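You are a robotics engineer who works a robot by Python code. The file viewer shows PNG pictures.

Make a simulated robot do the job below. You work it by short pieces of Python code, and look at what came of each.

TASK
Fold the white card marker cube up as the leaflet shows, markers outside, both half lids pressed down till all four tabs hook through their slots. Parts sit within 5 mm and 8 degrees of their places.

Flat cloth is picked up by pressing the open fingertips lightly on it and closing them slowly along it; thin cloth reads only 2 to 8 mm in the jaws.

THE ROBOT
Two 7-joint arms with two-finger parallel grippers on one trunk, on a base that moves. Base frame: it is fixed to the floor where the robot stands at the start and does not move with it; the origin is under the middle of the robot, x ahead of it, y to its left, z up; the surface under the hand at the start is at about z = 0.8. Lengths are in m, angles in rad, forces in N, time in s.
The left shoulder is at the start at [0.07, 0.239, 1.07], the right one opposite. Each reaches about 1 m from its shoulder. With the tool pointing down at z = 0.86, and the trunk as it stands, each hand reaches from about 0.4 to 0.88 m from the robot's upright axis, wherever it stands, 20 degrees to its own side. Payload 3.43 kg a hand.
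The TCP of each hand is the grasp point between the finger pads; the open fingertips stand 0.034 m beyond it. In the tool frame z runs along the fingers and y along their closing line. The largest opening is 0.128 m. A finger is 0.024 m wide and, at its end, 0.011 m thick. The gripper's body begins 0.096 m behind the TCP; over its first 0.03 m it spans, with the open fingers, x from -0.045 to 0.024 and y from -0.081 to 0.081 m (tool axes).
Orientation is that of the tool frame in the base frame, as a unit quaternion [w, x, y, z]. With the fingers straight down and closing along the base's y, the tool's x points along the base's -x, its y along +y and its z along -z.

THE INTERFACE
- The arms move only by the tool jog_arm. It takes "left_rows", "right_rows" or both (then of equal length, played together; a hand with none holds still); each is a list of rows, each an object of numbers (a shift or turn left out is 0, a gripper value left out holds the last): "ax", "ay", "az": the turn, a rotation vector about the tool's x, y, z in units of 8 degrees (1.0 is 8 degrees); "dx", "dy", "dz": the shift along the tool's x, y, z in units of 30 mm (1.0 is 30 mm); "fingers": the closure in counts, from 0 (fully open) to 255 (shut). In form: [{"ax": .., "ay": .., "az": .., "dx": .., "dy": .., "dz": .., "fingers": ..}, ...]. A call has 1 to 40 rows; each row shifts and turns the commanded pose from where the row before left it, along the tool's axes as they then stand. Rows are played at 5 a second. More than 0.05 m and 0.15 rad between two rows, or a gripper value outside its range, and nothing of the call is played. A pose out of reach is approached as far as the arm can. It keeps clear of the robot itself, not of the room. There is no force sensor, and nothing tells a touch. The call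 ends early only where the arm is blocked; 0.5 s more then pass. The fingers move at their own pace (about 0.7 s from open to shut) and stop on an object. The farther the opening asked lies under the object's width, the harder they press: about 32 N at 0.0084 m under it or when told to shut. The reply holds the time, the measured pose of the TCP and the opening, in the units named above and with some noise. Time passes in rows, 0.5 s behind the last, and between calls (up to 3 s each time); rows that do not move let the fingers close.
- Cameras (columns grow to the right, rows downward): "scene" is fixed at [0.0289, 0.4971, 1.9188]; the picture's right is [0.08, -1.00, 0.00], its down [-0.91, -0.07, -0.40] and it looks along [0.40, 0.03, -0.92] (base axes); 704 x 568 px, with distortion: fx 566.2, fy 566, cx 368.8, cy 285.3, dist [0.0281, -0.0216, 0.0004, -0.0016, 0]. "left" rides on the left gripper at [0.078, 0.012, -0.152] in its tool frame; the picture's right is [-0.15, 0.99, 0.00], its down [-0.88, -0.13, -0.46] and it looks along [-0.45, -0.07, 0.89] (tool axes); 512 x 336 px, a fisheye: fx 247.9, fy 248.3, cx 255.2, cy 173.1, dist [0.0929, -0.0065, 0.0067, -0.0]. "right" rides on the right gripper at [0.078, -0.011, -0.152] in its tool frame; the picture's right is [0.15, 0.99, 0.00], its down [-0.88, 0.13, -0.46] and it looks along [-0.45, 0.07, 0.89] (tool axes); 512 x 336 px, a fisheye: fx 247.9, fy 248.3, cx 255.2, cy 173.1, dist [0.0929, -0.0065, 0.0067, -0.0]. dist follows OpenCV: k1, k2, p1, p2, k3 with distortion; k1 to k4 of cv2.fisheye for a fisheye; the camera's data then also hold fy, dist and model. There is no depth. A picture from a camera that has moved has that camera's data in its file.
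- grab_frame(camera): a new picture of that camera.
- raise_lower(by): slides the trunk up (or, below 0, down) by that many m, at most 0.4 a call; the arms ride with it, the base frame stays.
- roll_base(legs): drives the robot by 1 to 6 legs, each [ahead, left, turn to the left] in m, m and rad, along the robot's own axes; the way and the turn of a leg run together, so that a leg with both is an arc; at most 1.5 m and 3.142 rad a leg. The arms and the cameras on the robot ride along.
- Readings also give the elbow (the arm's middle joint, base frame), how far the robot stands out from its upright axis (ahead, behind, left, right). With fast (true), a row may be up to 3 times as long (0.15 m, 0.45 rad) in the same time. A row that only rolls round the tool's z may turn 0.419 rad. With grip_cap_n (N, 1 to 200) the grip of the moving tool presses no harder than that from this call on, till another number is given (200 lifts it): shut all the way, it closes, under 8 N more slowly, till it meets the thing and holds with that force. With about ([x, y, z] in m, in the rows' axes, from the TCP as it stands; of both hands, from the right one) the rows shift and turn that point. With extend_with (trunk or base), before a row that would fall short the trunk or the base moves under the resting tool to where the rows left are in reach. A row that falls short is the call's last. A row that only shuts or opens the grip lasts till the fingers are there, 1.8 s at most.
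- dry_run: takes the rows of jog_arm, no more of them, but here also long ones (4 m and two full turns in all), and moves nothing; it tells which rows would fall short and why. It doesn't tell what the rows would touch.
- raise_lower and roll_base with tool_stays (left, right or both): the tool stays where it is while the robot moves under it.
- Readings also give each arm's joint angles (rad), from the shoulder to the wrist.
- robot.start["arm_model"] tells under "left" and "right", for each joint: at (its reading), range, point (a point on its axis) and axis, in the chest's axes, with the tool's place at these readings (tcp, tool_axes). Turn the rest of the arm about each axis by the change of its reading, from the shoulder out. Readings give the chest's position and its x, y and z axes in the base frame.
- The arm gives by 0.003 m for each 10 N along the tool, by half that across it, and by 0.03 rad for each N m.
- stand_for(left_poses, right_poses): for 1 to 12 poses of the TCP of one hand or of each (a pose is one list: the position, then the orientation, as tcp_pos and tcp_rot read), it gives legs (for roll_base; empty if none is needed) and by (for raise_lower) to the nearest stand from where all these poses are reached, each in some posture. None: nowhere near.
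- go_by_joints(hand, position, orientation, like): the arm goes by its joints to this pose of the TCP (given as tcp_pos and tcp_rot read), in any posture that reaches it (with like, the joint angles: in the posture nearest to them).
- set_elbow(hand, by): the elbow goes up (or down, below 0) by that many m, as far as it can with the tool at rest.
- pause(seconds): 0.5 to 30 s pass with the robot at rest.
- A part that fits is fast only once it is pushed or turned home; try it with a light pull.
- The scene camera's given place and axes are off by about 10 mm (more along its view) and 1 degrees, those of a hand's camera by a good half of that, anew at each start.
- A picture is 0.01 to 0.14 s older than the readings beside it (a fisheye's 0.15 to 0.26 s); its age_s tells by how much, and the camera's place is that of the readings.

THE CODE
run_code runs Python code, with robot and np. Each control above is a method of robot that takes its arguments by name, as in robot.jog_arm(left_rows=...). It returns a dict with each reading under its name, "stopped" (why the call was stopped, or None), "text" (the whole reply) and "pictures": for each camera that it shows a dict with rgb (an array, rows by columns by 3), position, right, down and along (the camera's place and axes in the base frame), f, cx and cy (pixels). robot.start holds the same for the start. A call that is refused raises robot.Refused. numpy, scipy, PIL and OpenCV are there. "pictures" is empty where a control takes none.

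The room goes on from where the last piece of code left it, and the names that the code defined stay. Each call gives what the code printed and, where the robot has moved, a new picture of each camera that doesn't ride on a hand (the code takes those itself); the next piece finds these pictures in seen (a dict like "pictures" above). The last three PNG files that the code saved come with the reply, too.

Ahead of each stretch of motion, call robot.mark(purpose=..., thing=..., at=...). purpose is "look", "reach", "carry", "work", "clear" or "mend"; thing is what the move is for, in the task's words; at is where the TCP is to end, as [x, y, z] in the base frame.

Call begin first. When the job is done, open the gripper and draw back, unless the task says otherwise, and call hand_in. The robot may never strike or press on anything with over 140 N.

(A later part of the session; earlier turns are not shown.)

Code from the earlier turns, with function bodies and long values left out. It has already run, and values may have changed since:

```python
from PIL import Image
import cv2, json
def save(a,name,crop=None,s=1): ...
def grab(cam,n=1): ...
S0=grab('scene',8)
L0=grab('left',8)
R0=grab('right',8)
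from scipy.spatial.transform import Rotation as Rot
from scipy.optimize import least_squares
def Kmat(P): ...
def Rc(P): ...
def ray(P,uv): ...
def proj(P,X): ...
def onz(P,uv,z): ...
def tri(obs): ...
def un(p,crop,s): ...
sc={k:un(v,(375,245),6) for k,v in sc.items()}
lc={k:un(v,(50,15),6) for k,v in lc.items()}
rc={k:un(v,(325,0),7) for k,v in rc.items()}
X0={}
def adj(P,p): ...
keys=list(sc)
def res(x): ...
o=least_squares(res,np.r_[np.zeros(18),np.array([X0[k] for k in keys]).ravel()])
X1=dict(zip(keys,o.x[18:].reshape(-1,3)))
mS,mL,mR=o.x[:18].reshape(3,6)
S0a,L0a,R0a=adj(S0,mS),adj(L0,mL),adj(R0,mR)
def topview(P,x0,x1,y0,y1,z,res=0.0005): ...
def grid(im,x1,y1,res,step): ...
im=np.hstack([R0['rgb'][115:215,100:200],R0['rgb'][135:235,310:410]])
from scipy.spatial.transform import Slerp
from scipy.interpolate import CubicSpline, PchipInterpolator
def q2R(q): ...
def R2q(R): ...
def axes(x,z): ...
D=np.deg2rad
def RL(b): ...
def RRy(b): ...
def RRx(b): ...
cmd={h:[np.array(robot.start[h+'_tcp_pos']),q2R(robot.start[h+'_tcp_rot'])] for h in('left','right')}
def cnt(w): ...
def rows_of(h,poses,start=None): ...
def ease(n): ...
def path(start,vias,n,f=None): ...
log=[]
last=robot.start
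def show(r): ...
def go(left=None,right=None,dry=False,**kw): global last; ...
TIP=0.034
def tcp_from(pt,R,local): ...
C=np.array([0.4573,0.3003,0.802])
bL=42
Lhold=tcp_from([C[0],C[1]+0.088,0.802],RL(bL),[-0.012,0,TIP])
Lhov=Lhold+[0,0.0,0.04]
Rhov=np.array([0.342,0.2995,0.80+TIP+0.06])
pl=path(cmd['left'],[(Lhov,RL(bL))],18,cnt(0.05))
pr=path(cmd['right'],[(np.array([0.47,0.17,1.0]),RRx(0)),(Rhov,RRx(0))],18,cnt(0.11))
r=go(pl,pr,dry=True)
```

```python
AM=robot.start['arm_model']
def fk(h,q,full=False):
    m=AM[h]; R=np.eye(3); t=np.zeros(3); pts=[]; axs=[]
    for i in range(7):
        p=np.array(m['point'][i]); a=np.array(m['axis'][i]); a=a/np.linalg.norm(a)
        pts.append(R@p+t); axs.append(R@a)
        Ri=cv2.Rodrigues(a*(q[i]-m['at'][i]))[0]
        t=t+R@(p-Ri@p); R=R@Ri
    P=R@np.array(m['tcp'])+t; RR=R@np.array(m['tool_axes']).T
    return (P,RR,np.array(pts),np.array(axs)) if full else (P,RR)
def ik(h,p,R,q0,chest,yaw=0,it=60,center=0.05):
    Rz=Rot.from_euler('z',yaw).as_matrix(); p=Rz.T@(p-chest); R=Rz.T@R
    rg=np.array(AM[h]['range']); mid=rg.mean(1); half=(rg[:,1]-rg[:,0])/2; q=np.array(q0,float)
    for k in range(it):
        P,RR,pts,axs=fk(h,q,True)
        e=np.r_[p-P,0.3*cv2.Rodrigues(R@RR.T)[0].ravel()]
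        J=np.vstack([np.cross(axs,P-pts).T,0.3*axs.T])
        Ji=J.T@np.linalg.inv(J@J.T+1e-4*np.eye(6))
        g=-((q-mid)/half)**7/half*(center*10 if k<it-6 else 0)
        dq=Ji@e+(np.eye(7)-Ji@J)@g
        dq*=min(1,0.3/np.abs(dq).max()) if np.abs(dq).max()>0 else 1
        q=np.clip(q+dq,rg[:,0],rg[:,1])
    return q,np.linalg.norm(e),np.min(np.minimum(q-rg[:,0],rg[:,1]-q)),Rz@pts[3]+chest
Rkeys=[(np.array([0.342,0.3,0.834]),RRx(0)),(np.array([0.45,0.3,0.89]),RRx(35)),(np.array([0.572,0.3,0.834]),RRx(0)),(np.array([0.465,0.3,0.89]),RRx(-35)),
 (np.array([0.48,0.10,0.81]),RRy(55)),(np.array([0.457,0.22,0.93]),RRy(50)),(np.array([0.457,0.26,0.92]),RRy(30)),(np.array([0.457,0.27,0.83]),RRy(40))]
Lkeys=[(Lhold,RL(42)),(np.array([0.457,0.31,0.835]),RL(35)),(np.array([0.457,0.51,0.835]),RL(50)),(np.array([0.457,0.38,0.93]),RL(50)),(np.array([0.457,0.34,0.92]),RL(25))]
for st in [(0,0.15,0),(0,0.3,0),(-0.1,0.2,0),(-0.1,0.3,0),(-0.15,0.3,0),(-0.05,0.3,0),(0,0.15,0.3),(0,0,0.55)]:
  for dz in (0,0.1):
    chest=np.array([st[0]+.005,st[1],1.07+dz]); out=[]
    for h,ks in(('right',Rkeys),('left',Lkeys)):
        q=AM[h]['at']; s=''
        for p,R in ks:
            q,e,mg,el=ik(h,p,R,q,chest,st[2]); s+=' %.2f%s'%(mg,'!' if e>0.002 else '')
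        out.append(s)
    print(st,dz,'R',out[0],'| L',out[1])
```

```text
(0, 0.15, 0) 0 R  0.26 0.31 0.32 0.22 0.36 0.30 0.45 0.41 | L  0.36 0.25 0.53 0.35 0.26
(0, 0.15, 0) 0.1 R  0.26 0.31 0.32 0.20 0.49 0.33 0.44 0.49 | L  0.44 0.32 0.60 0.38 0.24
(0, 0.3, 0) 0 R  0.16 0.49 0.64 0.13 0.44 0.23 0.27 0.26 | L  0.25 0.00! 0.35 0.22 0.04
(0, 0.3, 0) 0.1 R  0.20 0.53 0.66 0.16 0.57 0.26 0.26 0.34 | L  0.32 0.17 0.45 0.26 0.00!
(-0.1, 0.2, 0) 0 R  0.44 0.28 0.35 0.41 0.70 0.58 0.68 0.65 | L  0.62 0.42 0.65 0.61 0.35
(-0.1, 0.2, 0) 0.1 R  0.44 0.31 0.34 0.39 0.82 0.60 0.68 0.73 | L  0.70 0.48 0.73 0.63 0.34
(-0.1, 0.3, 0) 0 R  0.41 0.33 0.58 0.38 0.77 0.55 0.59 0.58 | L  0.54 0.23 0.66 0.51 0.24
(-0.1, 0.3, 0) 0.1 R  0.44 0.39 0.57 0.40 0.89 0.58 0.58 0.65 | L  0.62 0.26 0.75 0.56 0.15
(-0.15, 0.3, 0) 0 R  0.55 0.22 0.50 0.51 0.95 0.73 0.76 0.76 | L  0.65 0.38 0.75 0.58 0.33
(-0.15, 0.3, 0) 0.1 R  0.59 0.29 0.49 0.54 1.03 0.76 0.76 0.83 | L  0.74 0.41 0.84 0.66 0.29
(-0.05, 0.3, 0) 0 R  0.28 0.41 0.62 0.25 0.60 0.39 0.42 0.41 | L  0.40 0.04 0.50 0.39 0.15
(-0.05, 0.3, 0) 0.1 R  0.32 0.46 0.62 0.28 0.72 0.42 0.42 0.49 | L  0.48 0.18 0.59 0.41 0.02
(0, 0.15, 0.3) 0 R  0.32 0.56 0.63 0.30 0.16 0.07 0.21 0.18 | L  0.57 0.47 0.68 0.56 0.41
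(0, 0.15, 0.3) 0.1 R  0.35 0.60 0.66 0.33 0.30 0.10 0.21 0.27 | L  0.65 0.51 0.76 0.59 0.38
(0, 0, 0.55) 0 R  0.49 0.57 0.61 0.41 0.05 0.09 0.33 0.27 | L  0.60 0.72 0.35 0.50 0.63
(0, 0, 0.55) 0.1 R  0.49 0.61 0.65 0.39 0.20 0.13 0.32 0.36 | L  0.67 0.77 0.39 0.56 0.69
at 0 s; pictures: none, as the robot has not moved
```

```python
robot.mark(purpose='reach',thing='white card marker cube',at=[0.567,0.24,1.052])
r=robot.roll_base(legs=[[-0.10,0.22,0.0]]); last=r
print(r['text'])
R1=grab('right',6); L1=grab('left',6)
save(R1['rgb'],'a.png',s=2); save(L1['rgb'],'b.png',s=2)
```

```text
time_s: 2.5
left_tcp_pos: [0.3687, 0.7212, 1.0742]
left_tcp_rot: [-0.001, 0.001, 1.0, -0.001]
left_width: 0.1278
left_joint angles: [2.19, 1.267, -1.656, 1.801, 1.883, -2.014, 0.597]
left_elbow: [0.101, 0.8623, 1.1576]
right_tcp_pos: [0.5648, 0.243, 1.0529]
right_tcp_rot: [-0.001, 0.002, 1.0, -0.001]
right_width: 0.128
right_joint angles: [1.819, 0.093, -1.354, 1.126, -1.445, 1.888, -2.061]
right_elbow: [0.3826, -0.024, 1.1833]
trunk travel left (down, up): [-0.55, 0.39]
robot x, y, heading: [-0.1081, 0.2249, 0.001]
stands out: [0.722, 0.299, 0.713, 0.326]
chest position: [-0.0987, 0.2268, 1.0702]
chest axes: [[1.0, -0.0021, -0.0041], [0.0021, 1.0, -0.0017], [0.0041, 0.0017, 1.0]]
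at 3 s; pictures: scene, a.png, b.png
```

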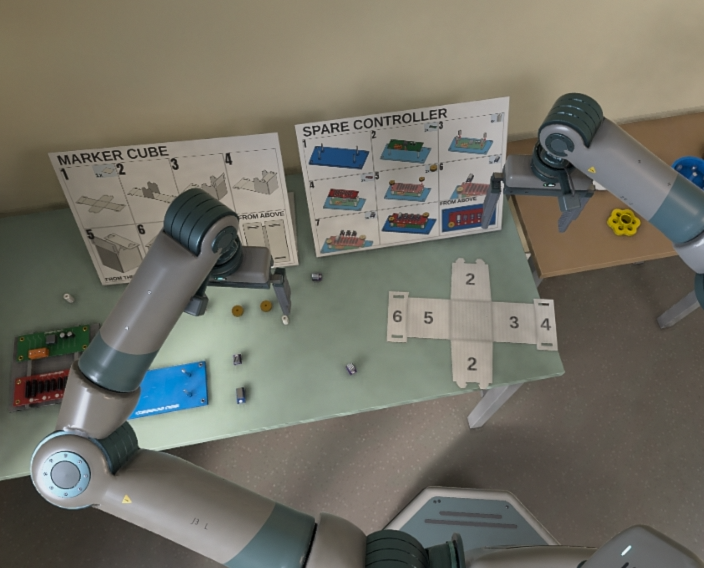

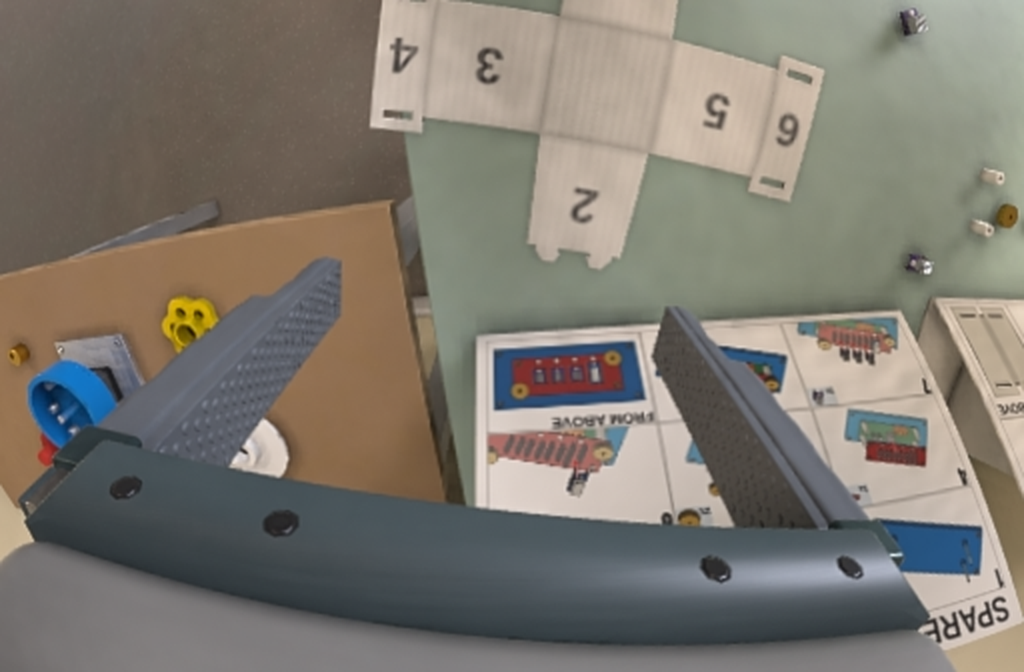

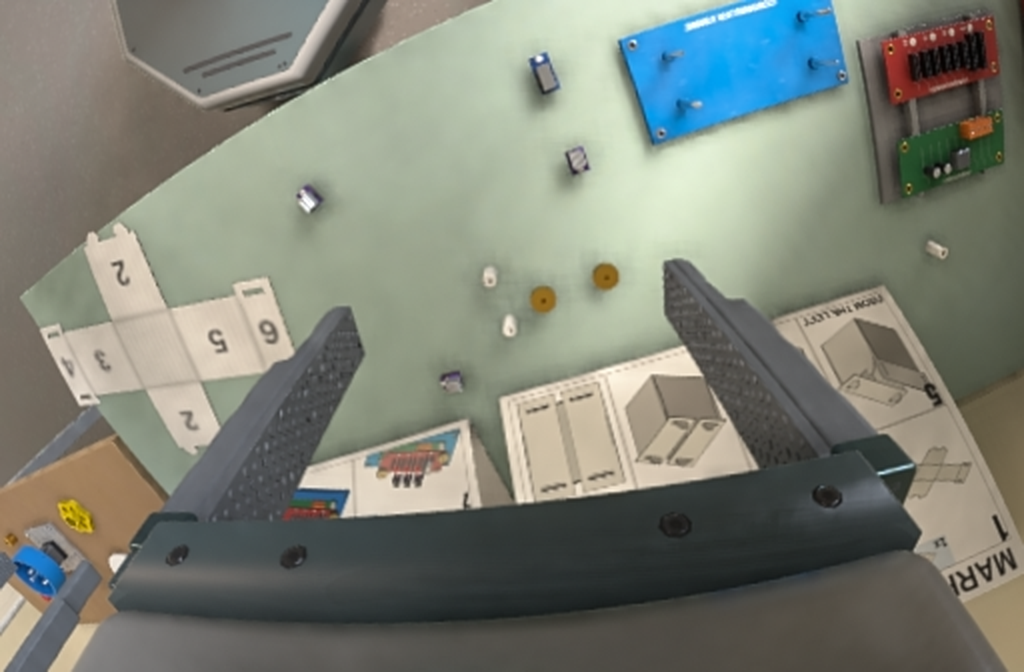

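```python
cmd={h:[np.array(last[h+'_tcp_pos']),q2R(last[h+'_tcp_rot'])] for h in('left','right')}
pl=path(cmd['left'],[(np.array([0.43,0.52,0.98]),Slerp([0,1],Rot.from_matrix([cmd['left'][1],RL(bL)]))(0.6).as_matrix()),(Lhov+[0,0.005,0.01],RL(bL))],18,cnt(0.05))
pr=path(cmd['right'],[(Rhov,RRx(0))],18,cnt(0.11))
r=go(pl,pr,dry=True)
if 'short' not in r['text']:
    robot.mark(purpose='reach',thing='marker cube card: near wall 2 (left hand holds panel 5)',at=[float(v) for v in Rhov])
    r=go(pl,pr)
    R2=grab('right',6); L2=grab('left',6)
    save(R2['rgb'],'a.png',s=2); save(L2['rgb'],'b.png',s=2)
```

```text
every row is in reach
left [0.4559 0.4051 0.8864] err mm [-1.4 -2.   1.1] rot err deg [ 0.01  0.05 -0.1 ] w 0.0496 j [1.775, 0.997, -1.862, 1.93, 2.185, -0.881, 2.246] elb [0.2226, 0.8025, 1.1136]
right [0.3406 0.2995 0.8952] err mm [-1.4  0.   1.2] rot err deg [-0.23  0.23 -0.23] w 0.1098 j [1.724, 0.122, -1.552, 1.948, -1.417, 1.552, -1.314] elb [0.3908, -0.0328, 1.1366]
t 7.4 stopped None chest [-0.0988, 0.2262, 1.068]
at 7 s; pictures: scene, a.png, b.png
```

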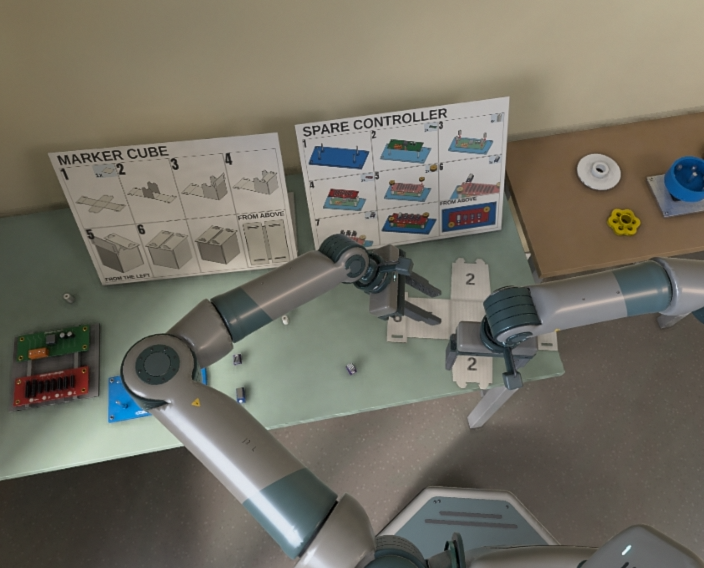

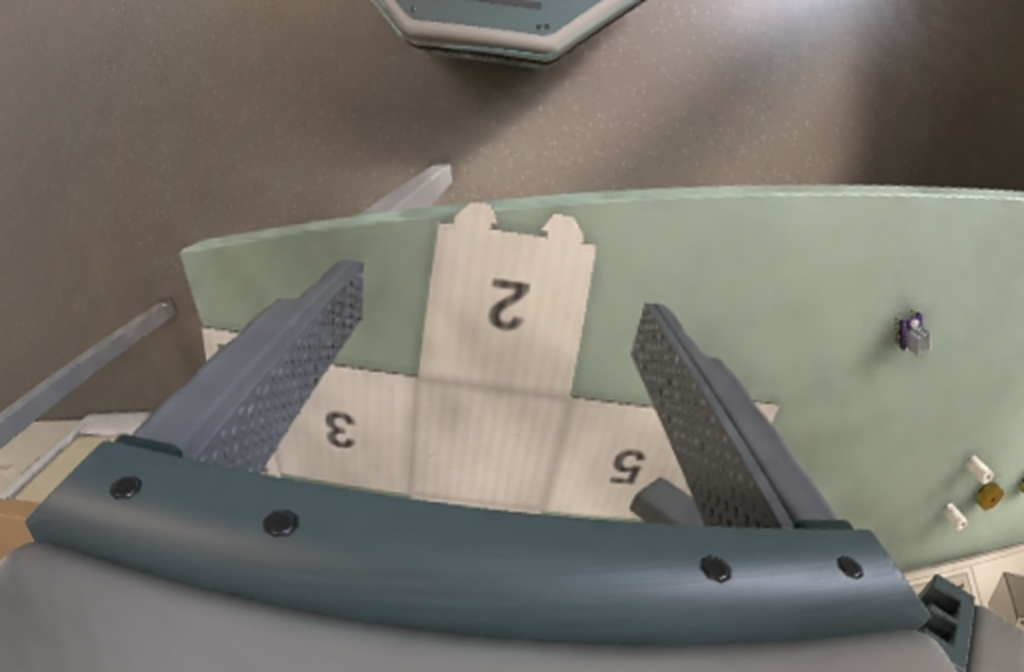

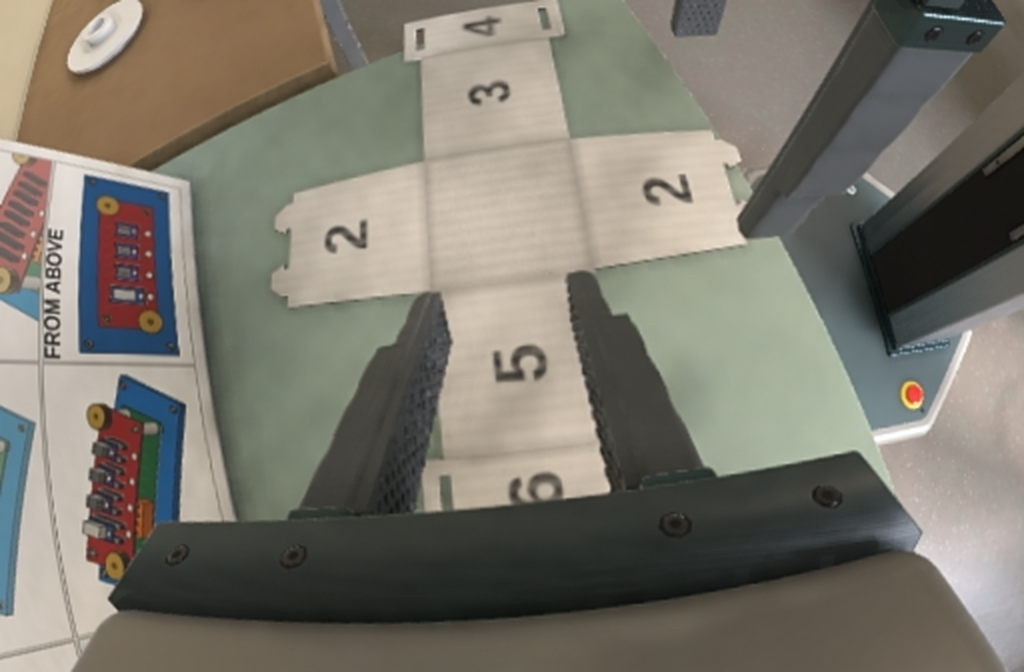

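```python
from scipy.ndimage import map_coordinates, gaussian_filter
def crops(items,name,s=8,hw=24,cols=4):
    ims=[]
    for P,uv in items:
        x,y=int(round(uv[0]))-hw,int(round(uv[1]))-hw
        im=np.array(Image.fromarray(P['rgb']).crop((x,y,x+2*hw,y+2*hw)).resize((2*hw*s,2*hw*s),Image.BICUBIC)); ims.append(im)
        cv2.drawMarker(im,(int((uv[0]-x+.5)*s),int((uv[1]-y+.5)*s)),(255,0,0),cv2.MARKER_CROSS,9,1)
    while len(ims)%cols: ims.append(np.zeros_like(ims[0]))
    save(np.vstack([np.hstack(ims[i:i+cols]) for i in range(0,len(ims),cols)]),name)
# nominal mounts in the tool frame
def nomcam(h):
    P=dict(L0 if h=='left' else R0); p=np.array(robot.start[h+'_tcp_pos']); R=q2R(robot.start[h+'_tcp_rot'])
    P['position']=R.T@(P['position']-p)
    for k in('right','down','along'): P[k]=R.T@P[k]
    return P
NC={h:nomcam(h) for h in('left','right')}
for h in NC: print(h,[NC[h][k] for k in('position','right','down','along')])
def tips(w): return np.array([[.012,-w/2,TIP],[-.012,-w/2,TIP],[.012,w/2,TIP],[-.012,w/2,TIP]])
it=[]
for P,h,w,m in((R2,'right',0.1098,mR),(R1,'right',.128,mR),(L1,'left',.1278,mL)):
    uv=proj(adj(NC[h],m),tips(w)); print(uv); it+=[(P,u) for u in uv]
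crops(it,'a.png',s=10,hw=14)
print(R2['position'],L2['position'])
```

```text
left [array([ 0.077 ,  0.0105, -0.1501]), array([-0.144 ,  0.9896,  0.0016]), array([-0.8803, -0.1274, -0.4571]), array([-0.4521, -0.0673,  0.8894])]
right [array([ 0.0771, -0.0104, -0.1506]), array([0.1465, 0.9892, 0.0008]), array([-0.8785,  0.1305, -0.4597]), array([-0.4548,  0.0667,  0.8881])]
[[185.5848 132.9772]
 [184.645  160.8271]
 [323.1594 152.6604]
 [315.6476 178.7142]]
[[174.3315 131.5742]
 [173.932  159.3808]
 [333.6617 154.3558]
 [325.7398 180.1076]]
[[178.5531 148.2932]
 [185.9147 173.6823]
 [333.6389 127.5833]
 [333.9996 154.9221]]
[0.2642 0.2894 1.0475] [0.4456 0.4495 1.0506]
at 7 s; pictures: a.png
```

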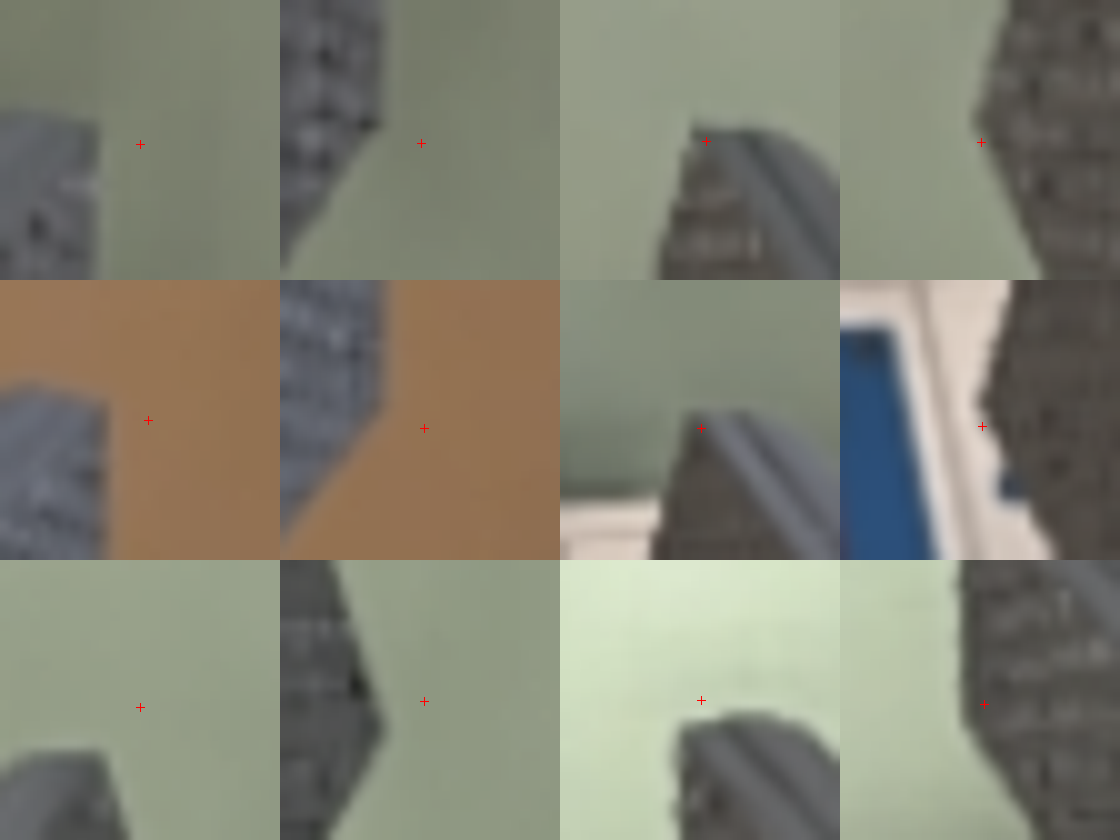

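```python
picks=[(99,124),(101,128),(133,126),(135,126),(109,124),(104,130),(129,130),(138,128),(103,191),(105,169),(120,164),(123,161)]
tipuv=np.array([un(p,(int(round(u[0]))-14,int(round(u[1]))-14),10) for p,(P,u) in zip(picks,it)])
tipobs=[('right',0.1098,tipuv[0:4]),('right',.128,tipuv[4:8]),('left',.1278,tipuv[8:12])]
def flat_edges(g):
    cx,cy,yaw,z,a3,w2b,w2t,l2,vi,vo,ll=g
    E=[]  # (p0,p1,outward normal)
    for s in(1,-1):
        for t in(1,-1):
            E.append(((s*.047,t*w2b),(s*l2,t*w2t),(0,t)))
            E.append(((s*a3,t*.046),(s*a3,t*vi),(s,0)))
            E.append(((s*ll,t*vi),(s*ll,t*vo),(s,0)))
            E.append(((s*a3,t*vi),(s*ll,t*vi),(0,-t)))
        E.append(((s*l2,-.011),(s*l2,.011),(s,0)))
        E.append(((-ll,s*vo),(ll,s*vo),(0,s)))
    Rz=Rot.from_euler('z',yaw).as_matrix(); X=[];N=[];T=[]
    for (p0,p1,n),k in zip(E,[12,12,6,1]*2+[3,14]+[12,12,6,1]*2+[3,14]):
        p0,p1=np.array(p0),np.array(p1)
        for f in (np.linspace(.12,.88,k) if k>1 else [.55]):
            X.append(np.r_[p0+f*(p1-p0),0]); N.append(np.r_[n,0]); T.append(np.r_[(p1-p0)/np.linalg.norm(p1-p0),0])
    return np.array(X)@Rz.T+[cx,cy,z],np.array(N)@Rz.T,np.array(T)@Rz.T
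def find_edges(P,X,N,T,rng):
    im=P['rgb'].astype(float); ch=im[...,0]; uv=proj(P,X); t=proj(P,X+1e-3*T)-uv; t/=np.linalg.norm(t,axis=1,keepdims=True)
    n=np.c_[-t[:,1],t[:,0]]; n*=np.sign(((proj(P,X+1e-3*N)-uv)*n).sum(1))[:,None]
    ss=np.arange(-rng-3,rng+3.01,.25); out=[]
    for i in range(len(X)):
        pts=uv[i]+ss[:,None]*n[i]
        if pts.min()<2 or pts[:,0].max()>im.shape[1]-3 or pts[:,1].max()>im.shape[0]-3: continue
        pr=np.mean([[map_coordinates(im[...,c],(pts+k*t[i])[:,::-1].T,order=1) for c in range(3)] for k in(-1.5,-.5,.5,1.5)],0)
        v=pr[0]; gr=-(v[6:]-v[:-6]); gr[:9]=0; gr[-9:]=0; j=np.argmax(gr)+3
        ins=pr[:,max(j-10,0)]; ou=pr[:,min(j+10,len(v)-1)]
        if gr.max()<14 or ins[0]<160 or ins[0]<ins[1] or ou[1]<ou[0]+5: continue
        mid=(ins[0]+ou[0])/2; seg=v[max(j-10,0):j+11]; k=np.argmax(seg<mid)
        if k==0: continue
        s=ss[max(j-10,0)+k-1]+.25*(seg[k-1]-mid)/(seg[k-1]-seg[k])
        out.append((i,uv[i]+s*n[i],n[i]))
    return np.array([a[0] for a in out],int),np.array([a[1] for a in out]),np.array([a[2] for a in out])
views=[('scene',S0),('left',L0),('right',R0),('left',L1),('right',R1),('left',L2),('right',R2)]
g=np.array([.4573,.3003,0,.802,.045,.043,.0405,.1325,.134,.1755,.0565])
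x=np.r_[g,mS,mL,mR,np.zeros(6*len(views))]
ci={'scene':11,'left':17,'right':23}
def vcam(x,i): c,P=views[i]; return adj(adj(P,x[ci[c]:ci[c]+6]),x[29+6*i:35+6*i])
def resid(x,obs):
    X,N,T=flat_edges(x[:11]); r=[]
    for i,(idx,uv,n) in enumerate(obs):
        if len(idx): r+=list(((proj(vcam(x,i),X[idx])-uv)*n).sum(1)/.4)
        r+=list(x[29+6*i:32+6*i]/.0005)+list(x[32+6*i:35+6*i]/.0015)
    for c,sp,sr in(('scene',.008,.012),('left',.004,.007),('right',.004,.007)):
        r+=list(x[ci[c]:ci[c]+3]/sp)+list(x[ci[c]+3:ci[c]+6]/sr)
    for h,w,uv in tipobs: r+=list(((proj(adj(NC[h],x[ci[h]:ci[h]+6]),tips(w))-uv)/1.0).ravel())
    return np.array(r)
for rng in(7,4,2,2):
    X,N,T=flat_edges(x[:11]); obs=[find_edges(vcam(x,i),X,N,T,rng if views[i][0]!='scene' else min(rng,3)) for i in range(len(views))]
    oo=least_squares(resid,x,args=(obs,),loss='soft_l1',x_scale=0.001); x=oo.x
    print([len(a[0]) for a in obs],oo.cost,x[:11])
print(x[11:29].reshape(3,6)); print(x[29:].reshape(-1,6)); print(resid(x,obs)[-24:])
MT={c:x[ci[c]:ci[c]+6].copy() for c in ci}; G=x[:11].copy()
def overlay(P,segs,name=None,s=2,crop=None,col=(255,0,0)):
    im=Image.fromarray(P['rgb']); crop=crop or (0,0,im.width,im.height); im=im.crop(crop)
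    im=np.array(im.resize((int(im.width*s),int(im.height*s)),Image.BICUBIC))
    for sg in segs:
        sg=np.array(sg,float).reshape(-1,3)
        if len(sg)==1:
            u=(proj(P,sg)[0]-crop[:2]+.5)*s; cv2.circle(im,(int(u[0]),int(u[1])),1,col,-1); continue
        pts=np.vstack([np.linspace(sg[i],sg[i+1],8) for i in range(len(sg)-1)])
        u=((proj(P,pts)-crop[:2]+.5)*s-.5)*16; cv2.polylines(im,[u.astype(np.int32)],False,col,1,cv2.LINE_AA,4)
    if name: save(im,name)
    return im
X,N,T=flat_edges(G)
overlay(adj(R2,MT['right']),list(X),'a.png',4,(100,80,400,280)); overlay(adj(L2,MT['left']),list(X),'b.png',4,(120,0,400,260))
```

```text
[139, 134, 36, 116, 57, 80, 33] 56.3287472087261 [ 0.457   0.3024 -0.0039  0.802   0.0446  0.043   0.039   0.1328  0.1341  0.1753  0.0566]
[139, 134, 38, 120, 54, 83, 32] 46.39224925819236 [ 0.4569  0.3025 -0.0039  0.8021  0.0446  0.043   0.0389  0.1327  0.134   0.1753  0.0566]
[139, 134, 40, 120, 55, 84, 31] 35.80532002291653 [ 0.4569  0.3025 -0.004   0.802   0.0446  0.043   0.039   0.1328  0.1341  0.1753  0.0566]
[139, 134, 41, 120, 54, 84, 32] 36.128034469002095 [ 0.4569  0.3025 -0.0039  0.8022  0.0446  0.043   0.039   0.1327  0.134   0.1753  0.0566]
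[[ 0.0019  0.0031 -0.0007  0.0073  0.0094  0.0206]
 [ 0.004  -0.0021 -0.0006 -0.012  -0.0087  0.0005]
 [ 0.0031  0.0016  0.0072  0.016  -0.0014 -0.002 ]]
[[ 0.      0.     -0.      0.0001  0.0001  0.0002]
 [ 0.0002  0.0003 -0.0004 -0.0004 -0.0002  0.0002]
 [ 0.0002 -0.0001 -0.0003  0.0008  0.0006  0.0013]
 [-0.     -0.0002 -0.0002  0.0006 -0.0006 -0.0012]
 [ 0.0002 -0.0001  0.0001  0.0001  0.0004 -0.0001]
 [-0.0004 -0.0002  0.0007 -0.0002  0.0001  0.0006]
 [-0.0002  0.0001  0.0003 -0.0002 -0.001  -0.0016]]
[ 0.1967 -0.0578  0.1682  0.1081  0.0999 -0.4033 -0.5439  0.4727 -0.183  -0.443   0.021   0.457   0.2607 -0.0681 -0.501   0.6996  0.0286 -1.0066  0.6651
  0.4659 -0.0934 -0.0078  0.1437  0.809 ]
at 7 s; pictures: a.png, b.png
```

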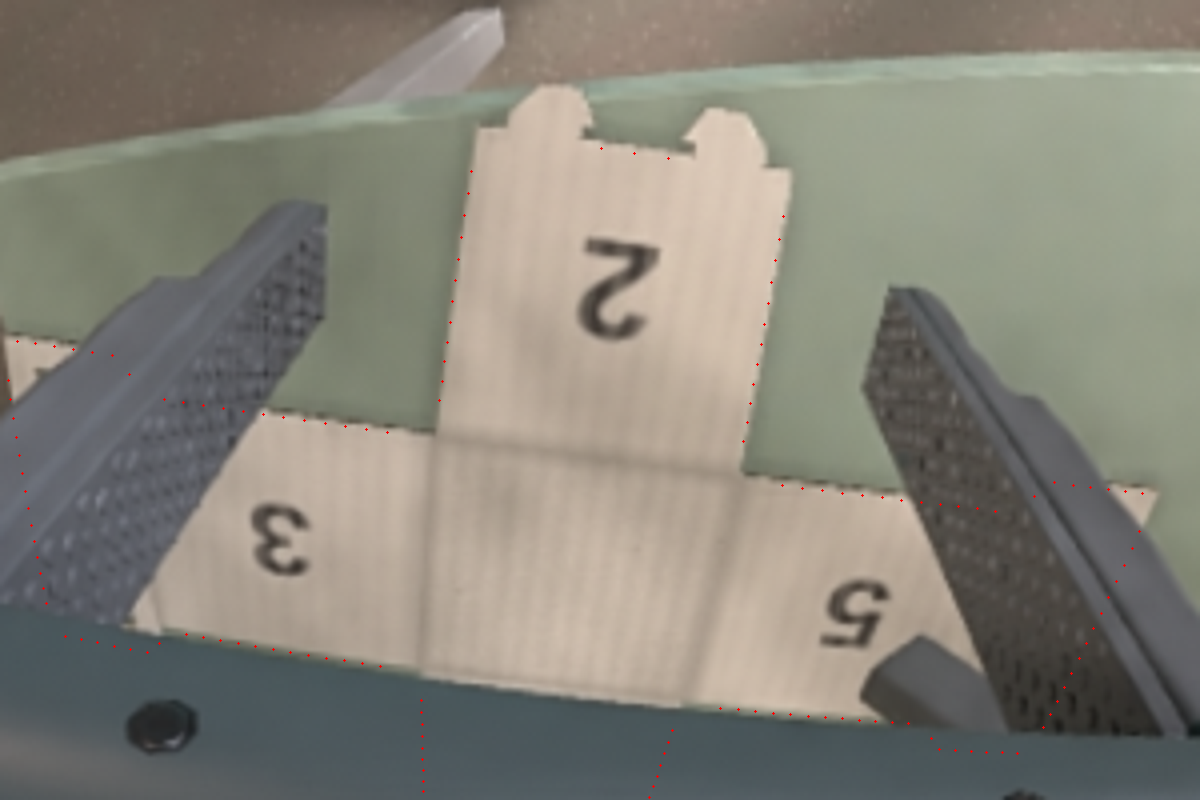

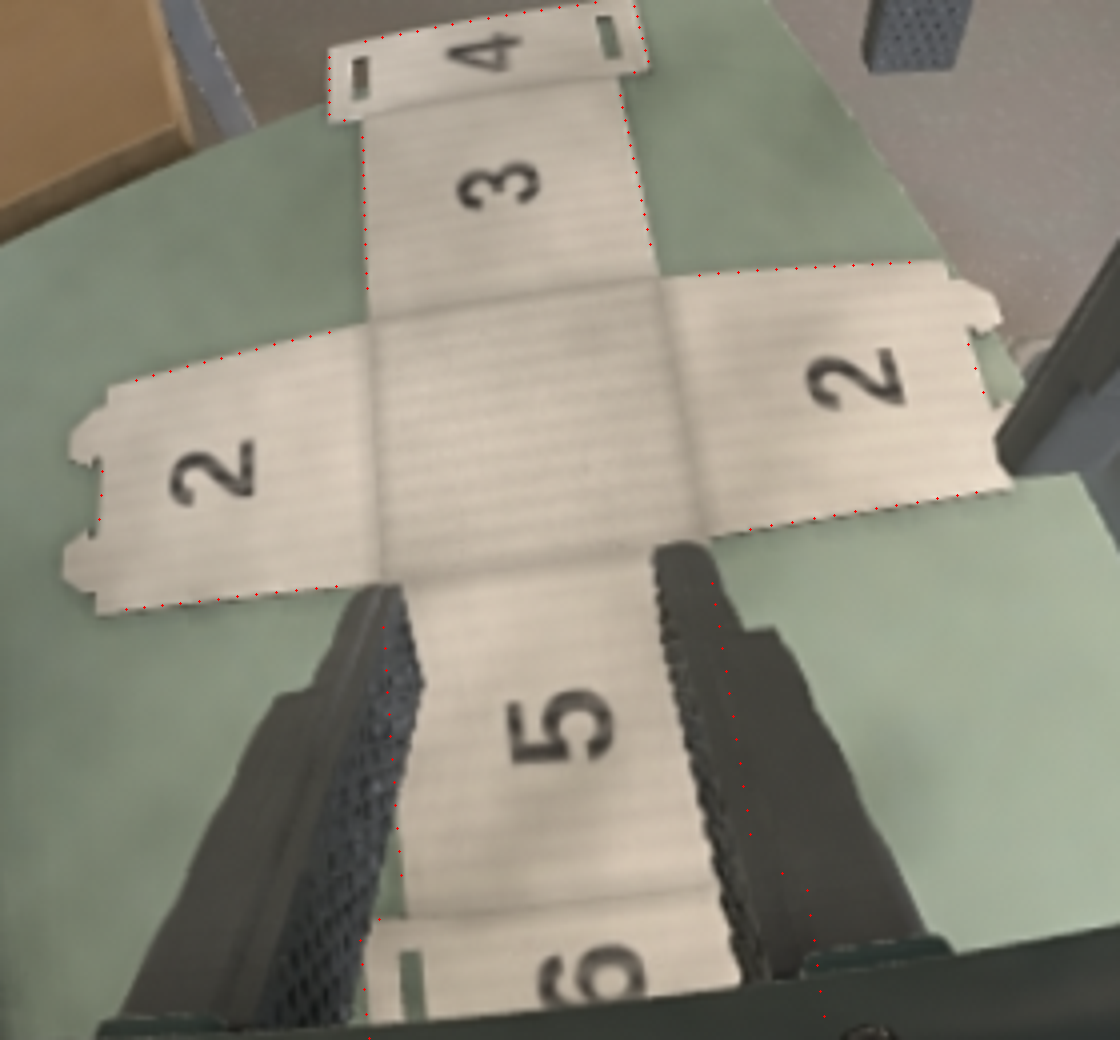

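```python
def tool_from_cam(h,P):
    R=Rc(P)@Rc(NC[h]).T; return P['position']-R@NC[h]['position'],R
for i in range(4):
    P=robot.grab_frame(camera='right')['pictures']['right']; print(P['position'],P['along'],tool_from_cam('right',P)[0])
print(tool_from_cam('left',L2)[0],last['left_tcp_pos'],last['right_tcp_pos'])
for h in('left','right'):
    p,R=fk(h,last[h+'_joint angles']); print(h,np.array(last['chest axes']).T@p+last['chest position'])
save(L2['rgb'],'a.png',(320,0,512,140),6)
save(seen['scene']['rgb'],'b.png',(330,220,570,400),5)
```

```text
[0.2642 0.2894 1.0475] [ 0.4485  0.0626 -0.8916] [0.3402 0.2991 0.8963]
[0.2642 0.2894 1.0475] [ 0.4485  0.0626 -0.8916] [0.3402 0.2991 0.8963]
[0.2642 0.2894 1.0475] [ 0.4485  0.0626 -0.8916] [0.3402 0.2991 0.8963]
[0.2642 0.2894 1.0475] [ 0.4485  0.0626 -0.8916] [0.3402 0.2991 0.8963]
[0.4557 0.4059 0.8876] [0.4559, 0.4051, 0.8864] [0.3406, 0.2995, 0.8952]
left [0.4535 0.4041 0.8878]
right [0.338  0.2973 0.8964]
at 7 s; pictures: a.png, b.png
```

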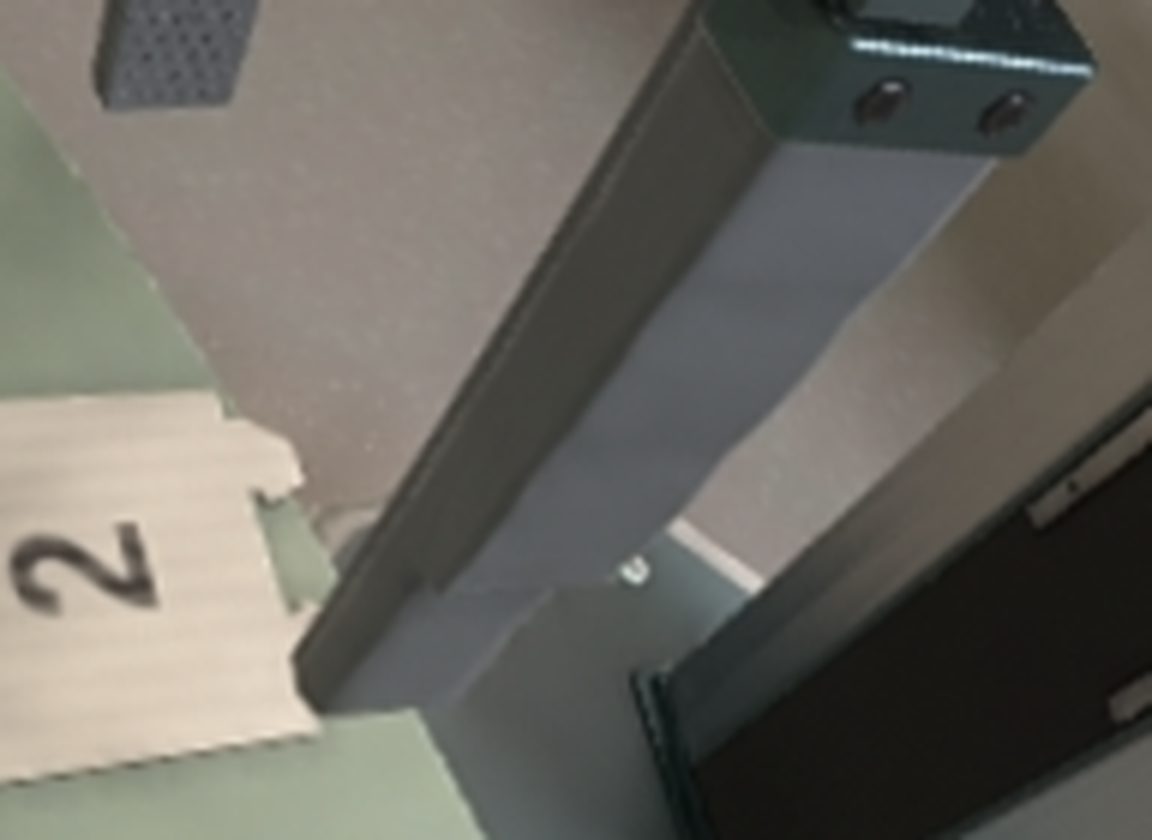

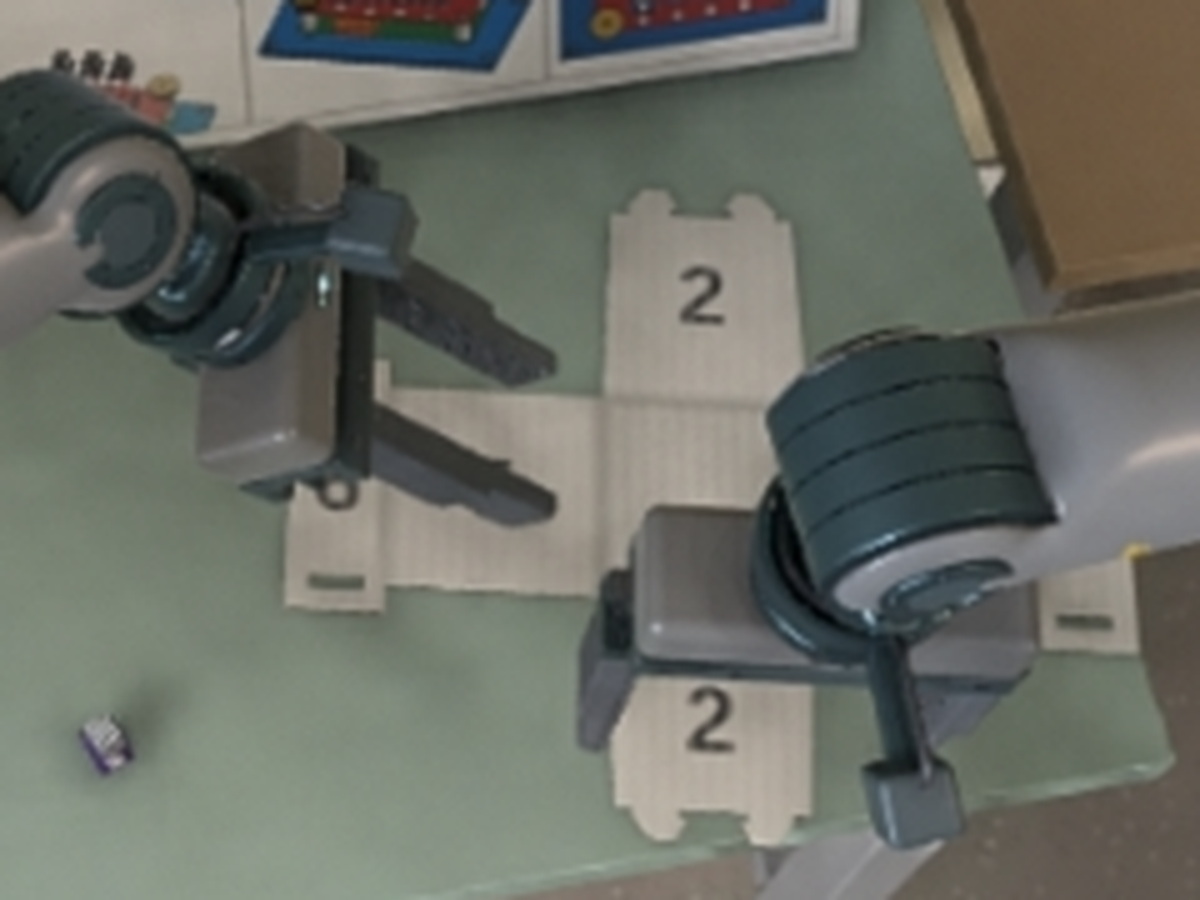

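```python
C=np.array([G[0],G[1],0.8022]); YAW=G[2]; RZ=Rot.from_euler('z',YAW).as_matrix()
def W(u,v,h): return np.array([C[0],C[1],0.8])+RZ@np.array([u,v,h],float)
def true_pose(h):
    return tool_from_cam(h,robot.grab_frame(camera=h)['pictures'][h])
def sync(h): cmd[h]=list(true_pose(h))
def rep():
    for h in('left','right'):
        p,R=true_pose(h); print(h,'cam-derived',p,'err mm',np.round((p-cmd[h][0])*1000,2),'rot',np.round(np.rad2deg(Rot.from_matrix(R@cmd[h][1].T).as_rotvec()),2),
          'tips z',(p+tips(last[h+'_width'])@R.T)[:,2])
sync('left');sync('right')
Rl=RZ@RL(bL); Lhold=tcp_from(W(0,0.092,0.0022-0.0025),Rl,[-0.012,0,TIP])
Rr=RZ@RRx(1.0); Rp=tcp_from(W(-0.045-0.058,0,-0.0003),Rr,[-0.012,0,TIP])
pl=path(cmd['left'],[(Lhold+[0,0,.006],Rl)],5); pl+=path(pl[-1],[(Lhold,Rl)],3)
pr=path(cmd['right'],[(Rp+[0,0,.005],Rr)],5,cnt(0.10)); pr+=path(pr[-1],[(Rp,Rr)],3)
robot.mark(purpose='reach',thing='marker cube card: near wall 2 (left hand holds panel 5)',at=[float(v) for v in Rp])
r=go(pl,pr); rep()
R3=grab('right',4); L3=grab('left',4)
overlay(adj(R3,MT['right']),list(X),'a.png',4,(110,80,400,260)); overlay(adj(L3,MT['left']),list(X),'b.png',3,(100,0,512,260))
```

```text
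left [0.4576 0.4071 0.8345] err mm [ 0.3 -1.3  1.5] rot err deg [-0.02 -0.08  0.25] w 0.0496 j [1.686, 0.988, -1.894, 1.908, 2.154, -0.81, 2.18] elb [0.2282, 0.8069, 1.09]
right [0.3437 0.3025 0.8335] err mm [ 1.2 -0.5 -0.4] rot err deg [-0.   -0.77  0.11] w 0.1003 j [1.63, 0.115, -1.632, 1.95, -1.536, 1.497, -1.311] elb [0.3942, -0.0339, 1.0956]
t 9.3 stopped None chest [-0.1003, 0.2261, 1.0721]
left cam-derived [0.457  0.4087 0.837 ] err mm [-0.25  0.36  4.03] rot [-0.26 -0.03  0.09] tips z [0.8199 0.8038 0.8199 0.8038]
right cam-derived [0.3428 0.301  0.8364] err mm [ 0.28 -1.98  2.45] rot [ 0.12 -0.56  0.06] tips z [0.8023 0.8022 0.8026 0.8024]
at 9 s; pictures: scene, a.png, b.png
```

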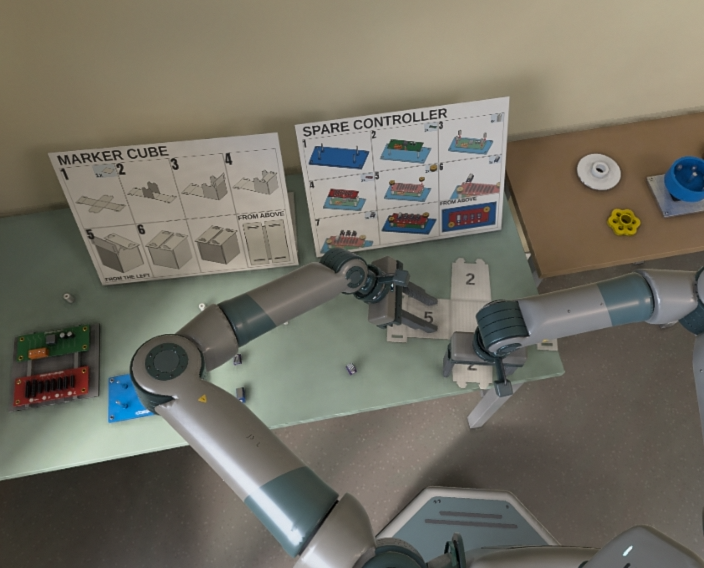

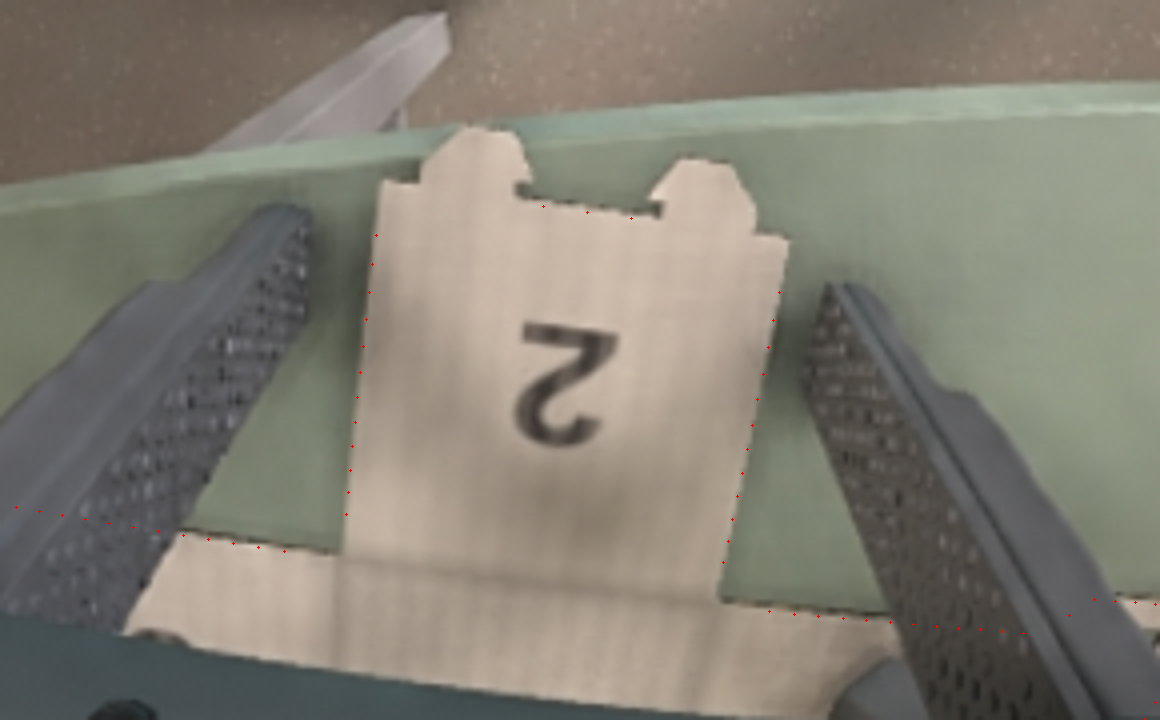

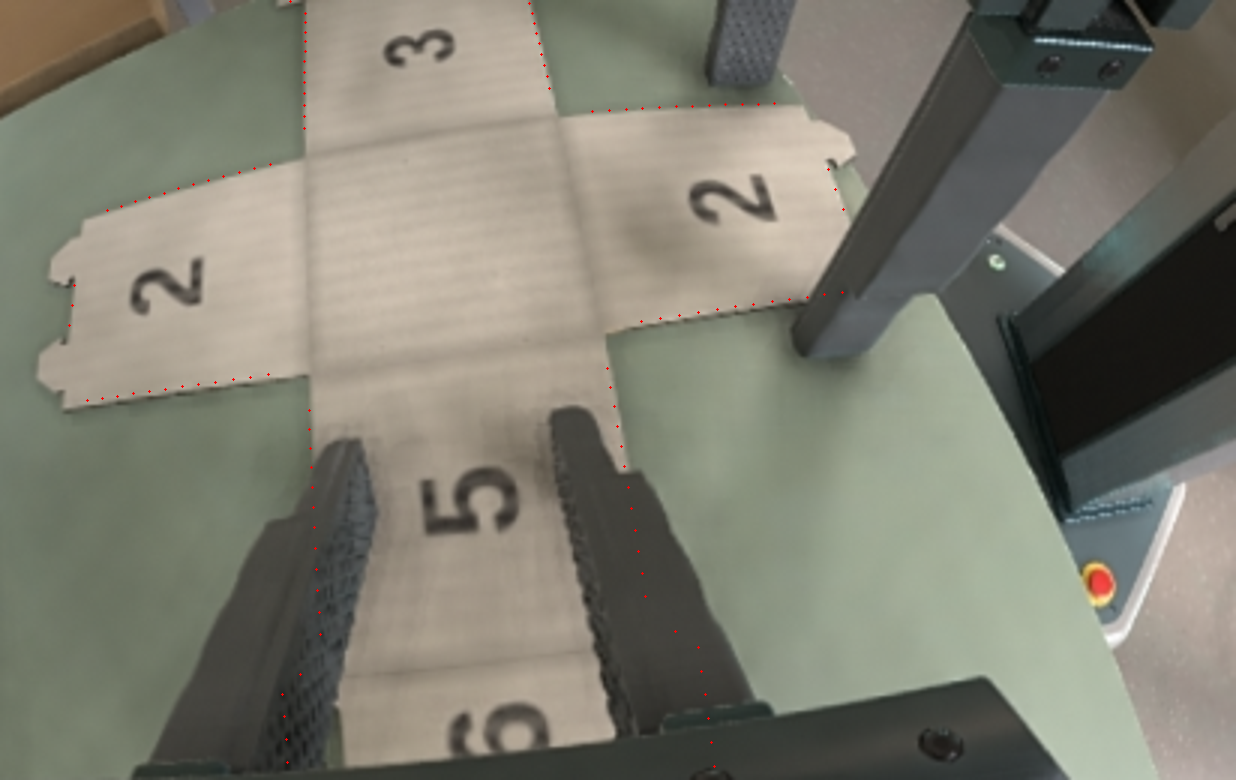

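```python
def pnp_flat(h,P,sel=None):
    X,N,T=flat_edges(G); Q=adj(P,MT[h]); p=np.zeros(6)
    if sel is not None: m=sel(X); X,N,T=X[m],N[m],T[m]
    for rng in(4,2,2):
        idx,uv,n=find_edges(adj(Q,p),X,N,T,rng)
        f=lambda p: np.r_[((proj(adj(Q,p),X[idx])-uv)*n).sum(1)/.3,p[:3]/.003,p[3:]/.003]
        p=least_squares(f,p,loss='soft_l1',x_scale=.001).x
    Q=adj(Q,p); M=adj(NC[h],MT[h]); R=Rc(Q)@Rc(M).T
    return Q['position']-R@M['position'],R,Q,len(idx)
def tipz(h,P,w,sel=None):
    p,R,Q,n=pnp_flat(h,P,sel); print(h,'pnp',p,n,'tips z',(p+tips(w)@R.T)[:,2],'vs cmd',np.round((p-cmd[h][0])*1e3,2)); return p,R,Q
_=tipz('right',R3,.1); _=tipz('left',L3,.05)
robot.mark(purpose='reach',thing='marker cube card: near wall 2',at=[float(v) for v in Rp+[0,0,-.0015]])
r=go(None,path(cmd['right'],[(Rp+[0,0.0005,-.0015],Rr)],2))
R4=grab('right',4); L4=grab('left',4)
_=tipz('right',R4,.1); _=tipz('left',L4,.05); rep()
```

```text
right pnp [0.3429 0.3011 0.8357] 4 tips z [0.8016 0.8015 0.8019 0.8017] vs cmd [ 0.44 -1.92  1.75]
left pnp [0.4581 0.4072 0.8366] 58 tips z [0.8195 0.8033 0.8195 0.8034] vs cmd [ 0.8  -1.19  3.57]
left [0.4576 0.4072 0.8344] err mm [ 0.3 -1.2  1.4] rot err deg [-0.25  0.    0.22] w 0.0496 j [1.684, 0.988, -1.892, 1.906, 2.155, -0.81, 2.176] elb [0.2283, 0.8034, 1.0894]
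right [0.3435 0.3026 0.8334] err mm [ 1.  -0.9  1. ] rot err deg [-0.   -1.    0.11] w 0.1001 j [1.63, 0.113, -1.632, 1.95, -1.539, 1.497, -1.307] elb [0.3942, -0.0339, 1.0956]
t 9.7 stopped None chest [-0.1004, 0.226, 1.072]
right pnp [0.3417 0.3013 0.8351] 7 tips z [0.8011 0.801  0.8012 0.801 ] vs cmd [-0.75 -2.18  2.67]
left pnp [0.4582 0.4073 0.8365] 59 tips z [0.8194 0.8032 0.8195 0.8033] vs cmd [ 0.86 -1.09  3.47]
left cam-derived [0.4586 0.4071 0.8362] err mm [ 1.31 -1.25  3.19] rot [-0.34 -0.05  0.1 ] tips z [0.8192 0.803  0.8191 0.8029]
right cam-derived [0.3418 0.3018 0.8349] err mm [-0.7  -1.64  2.49] rot [ 0.01 -0.68  0.08] tips z [0.801  0.8008 0.801  0.8008]
at 10 s; pictures: scene
```

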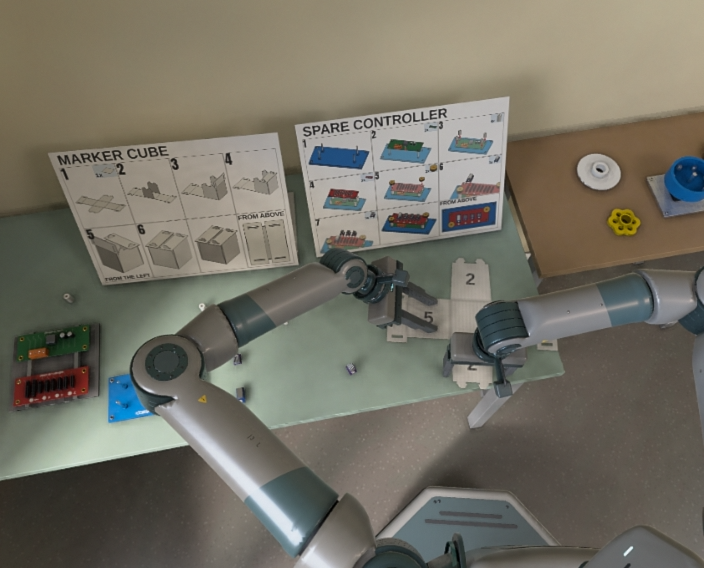

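```python
robot.mark(purpose='reach',thing='marker cube card: pinch near wall 2',at=[float(v) for v in Rp])
p0=cmd['right'][0]+[0,0.0005,0.0008]
pr=[(p0,Rr,cnt(w)) for w in(0.093,0.087,0.082,0.078,0.074,0.072)]
r=go(None,pr,grip_cap_n=8)
R5=grab('right',4); L5=grab('left',4)
overlay(adj(R5,MT['right']),list(X),'a.png',4,(110,80,400,260)); overlay(adj(L5,MT['left']),list(X),'b.png',5,(260,0,460,150))
```

```text
left [0.4576 0.4072 0.8344] err mm [ 0.3 -1.2  1.4] rot err deg [-0.38 -0.07  0.25] w 0.0496 j [1.684, 0.988, -1.892, 1.906, 2.157, -0.81, 2.176] elb [0.2283, 0.8034, 1.0894]
right [0.3422 0.3037 0.8347] err mm [-0.3 -0.3  1.5] rot err deg [-0.   -0.77  0.11] w 0.0806 j [1.63, 0.11, -1.63, 1.946, -1.536, 1.497, -1.309] elb [0.3954, -0.0289, 1.0949]
t 12.3 stopped None chest [-0.1006, 0.2262, 1.0719]
at 12 s; pictures: scene, a.png, b.png
```

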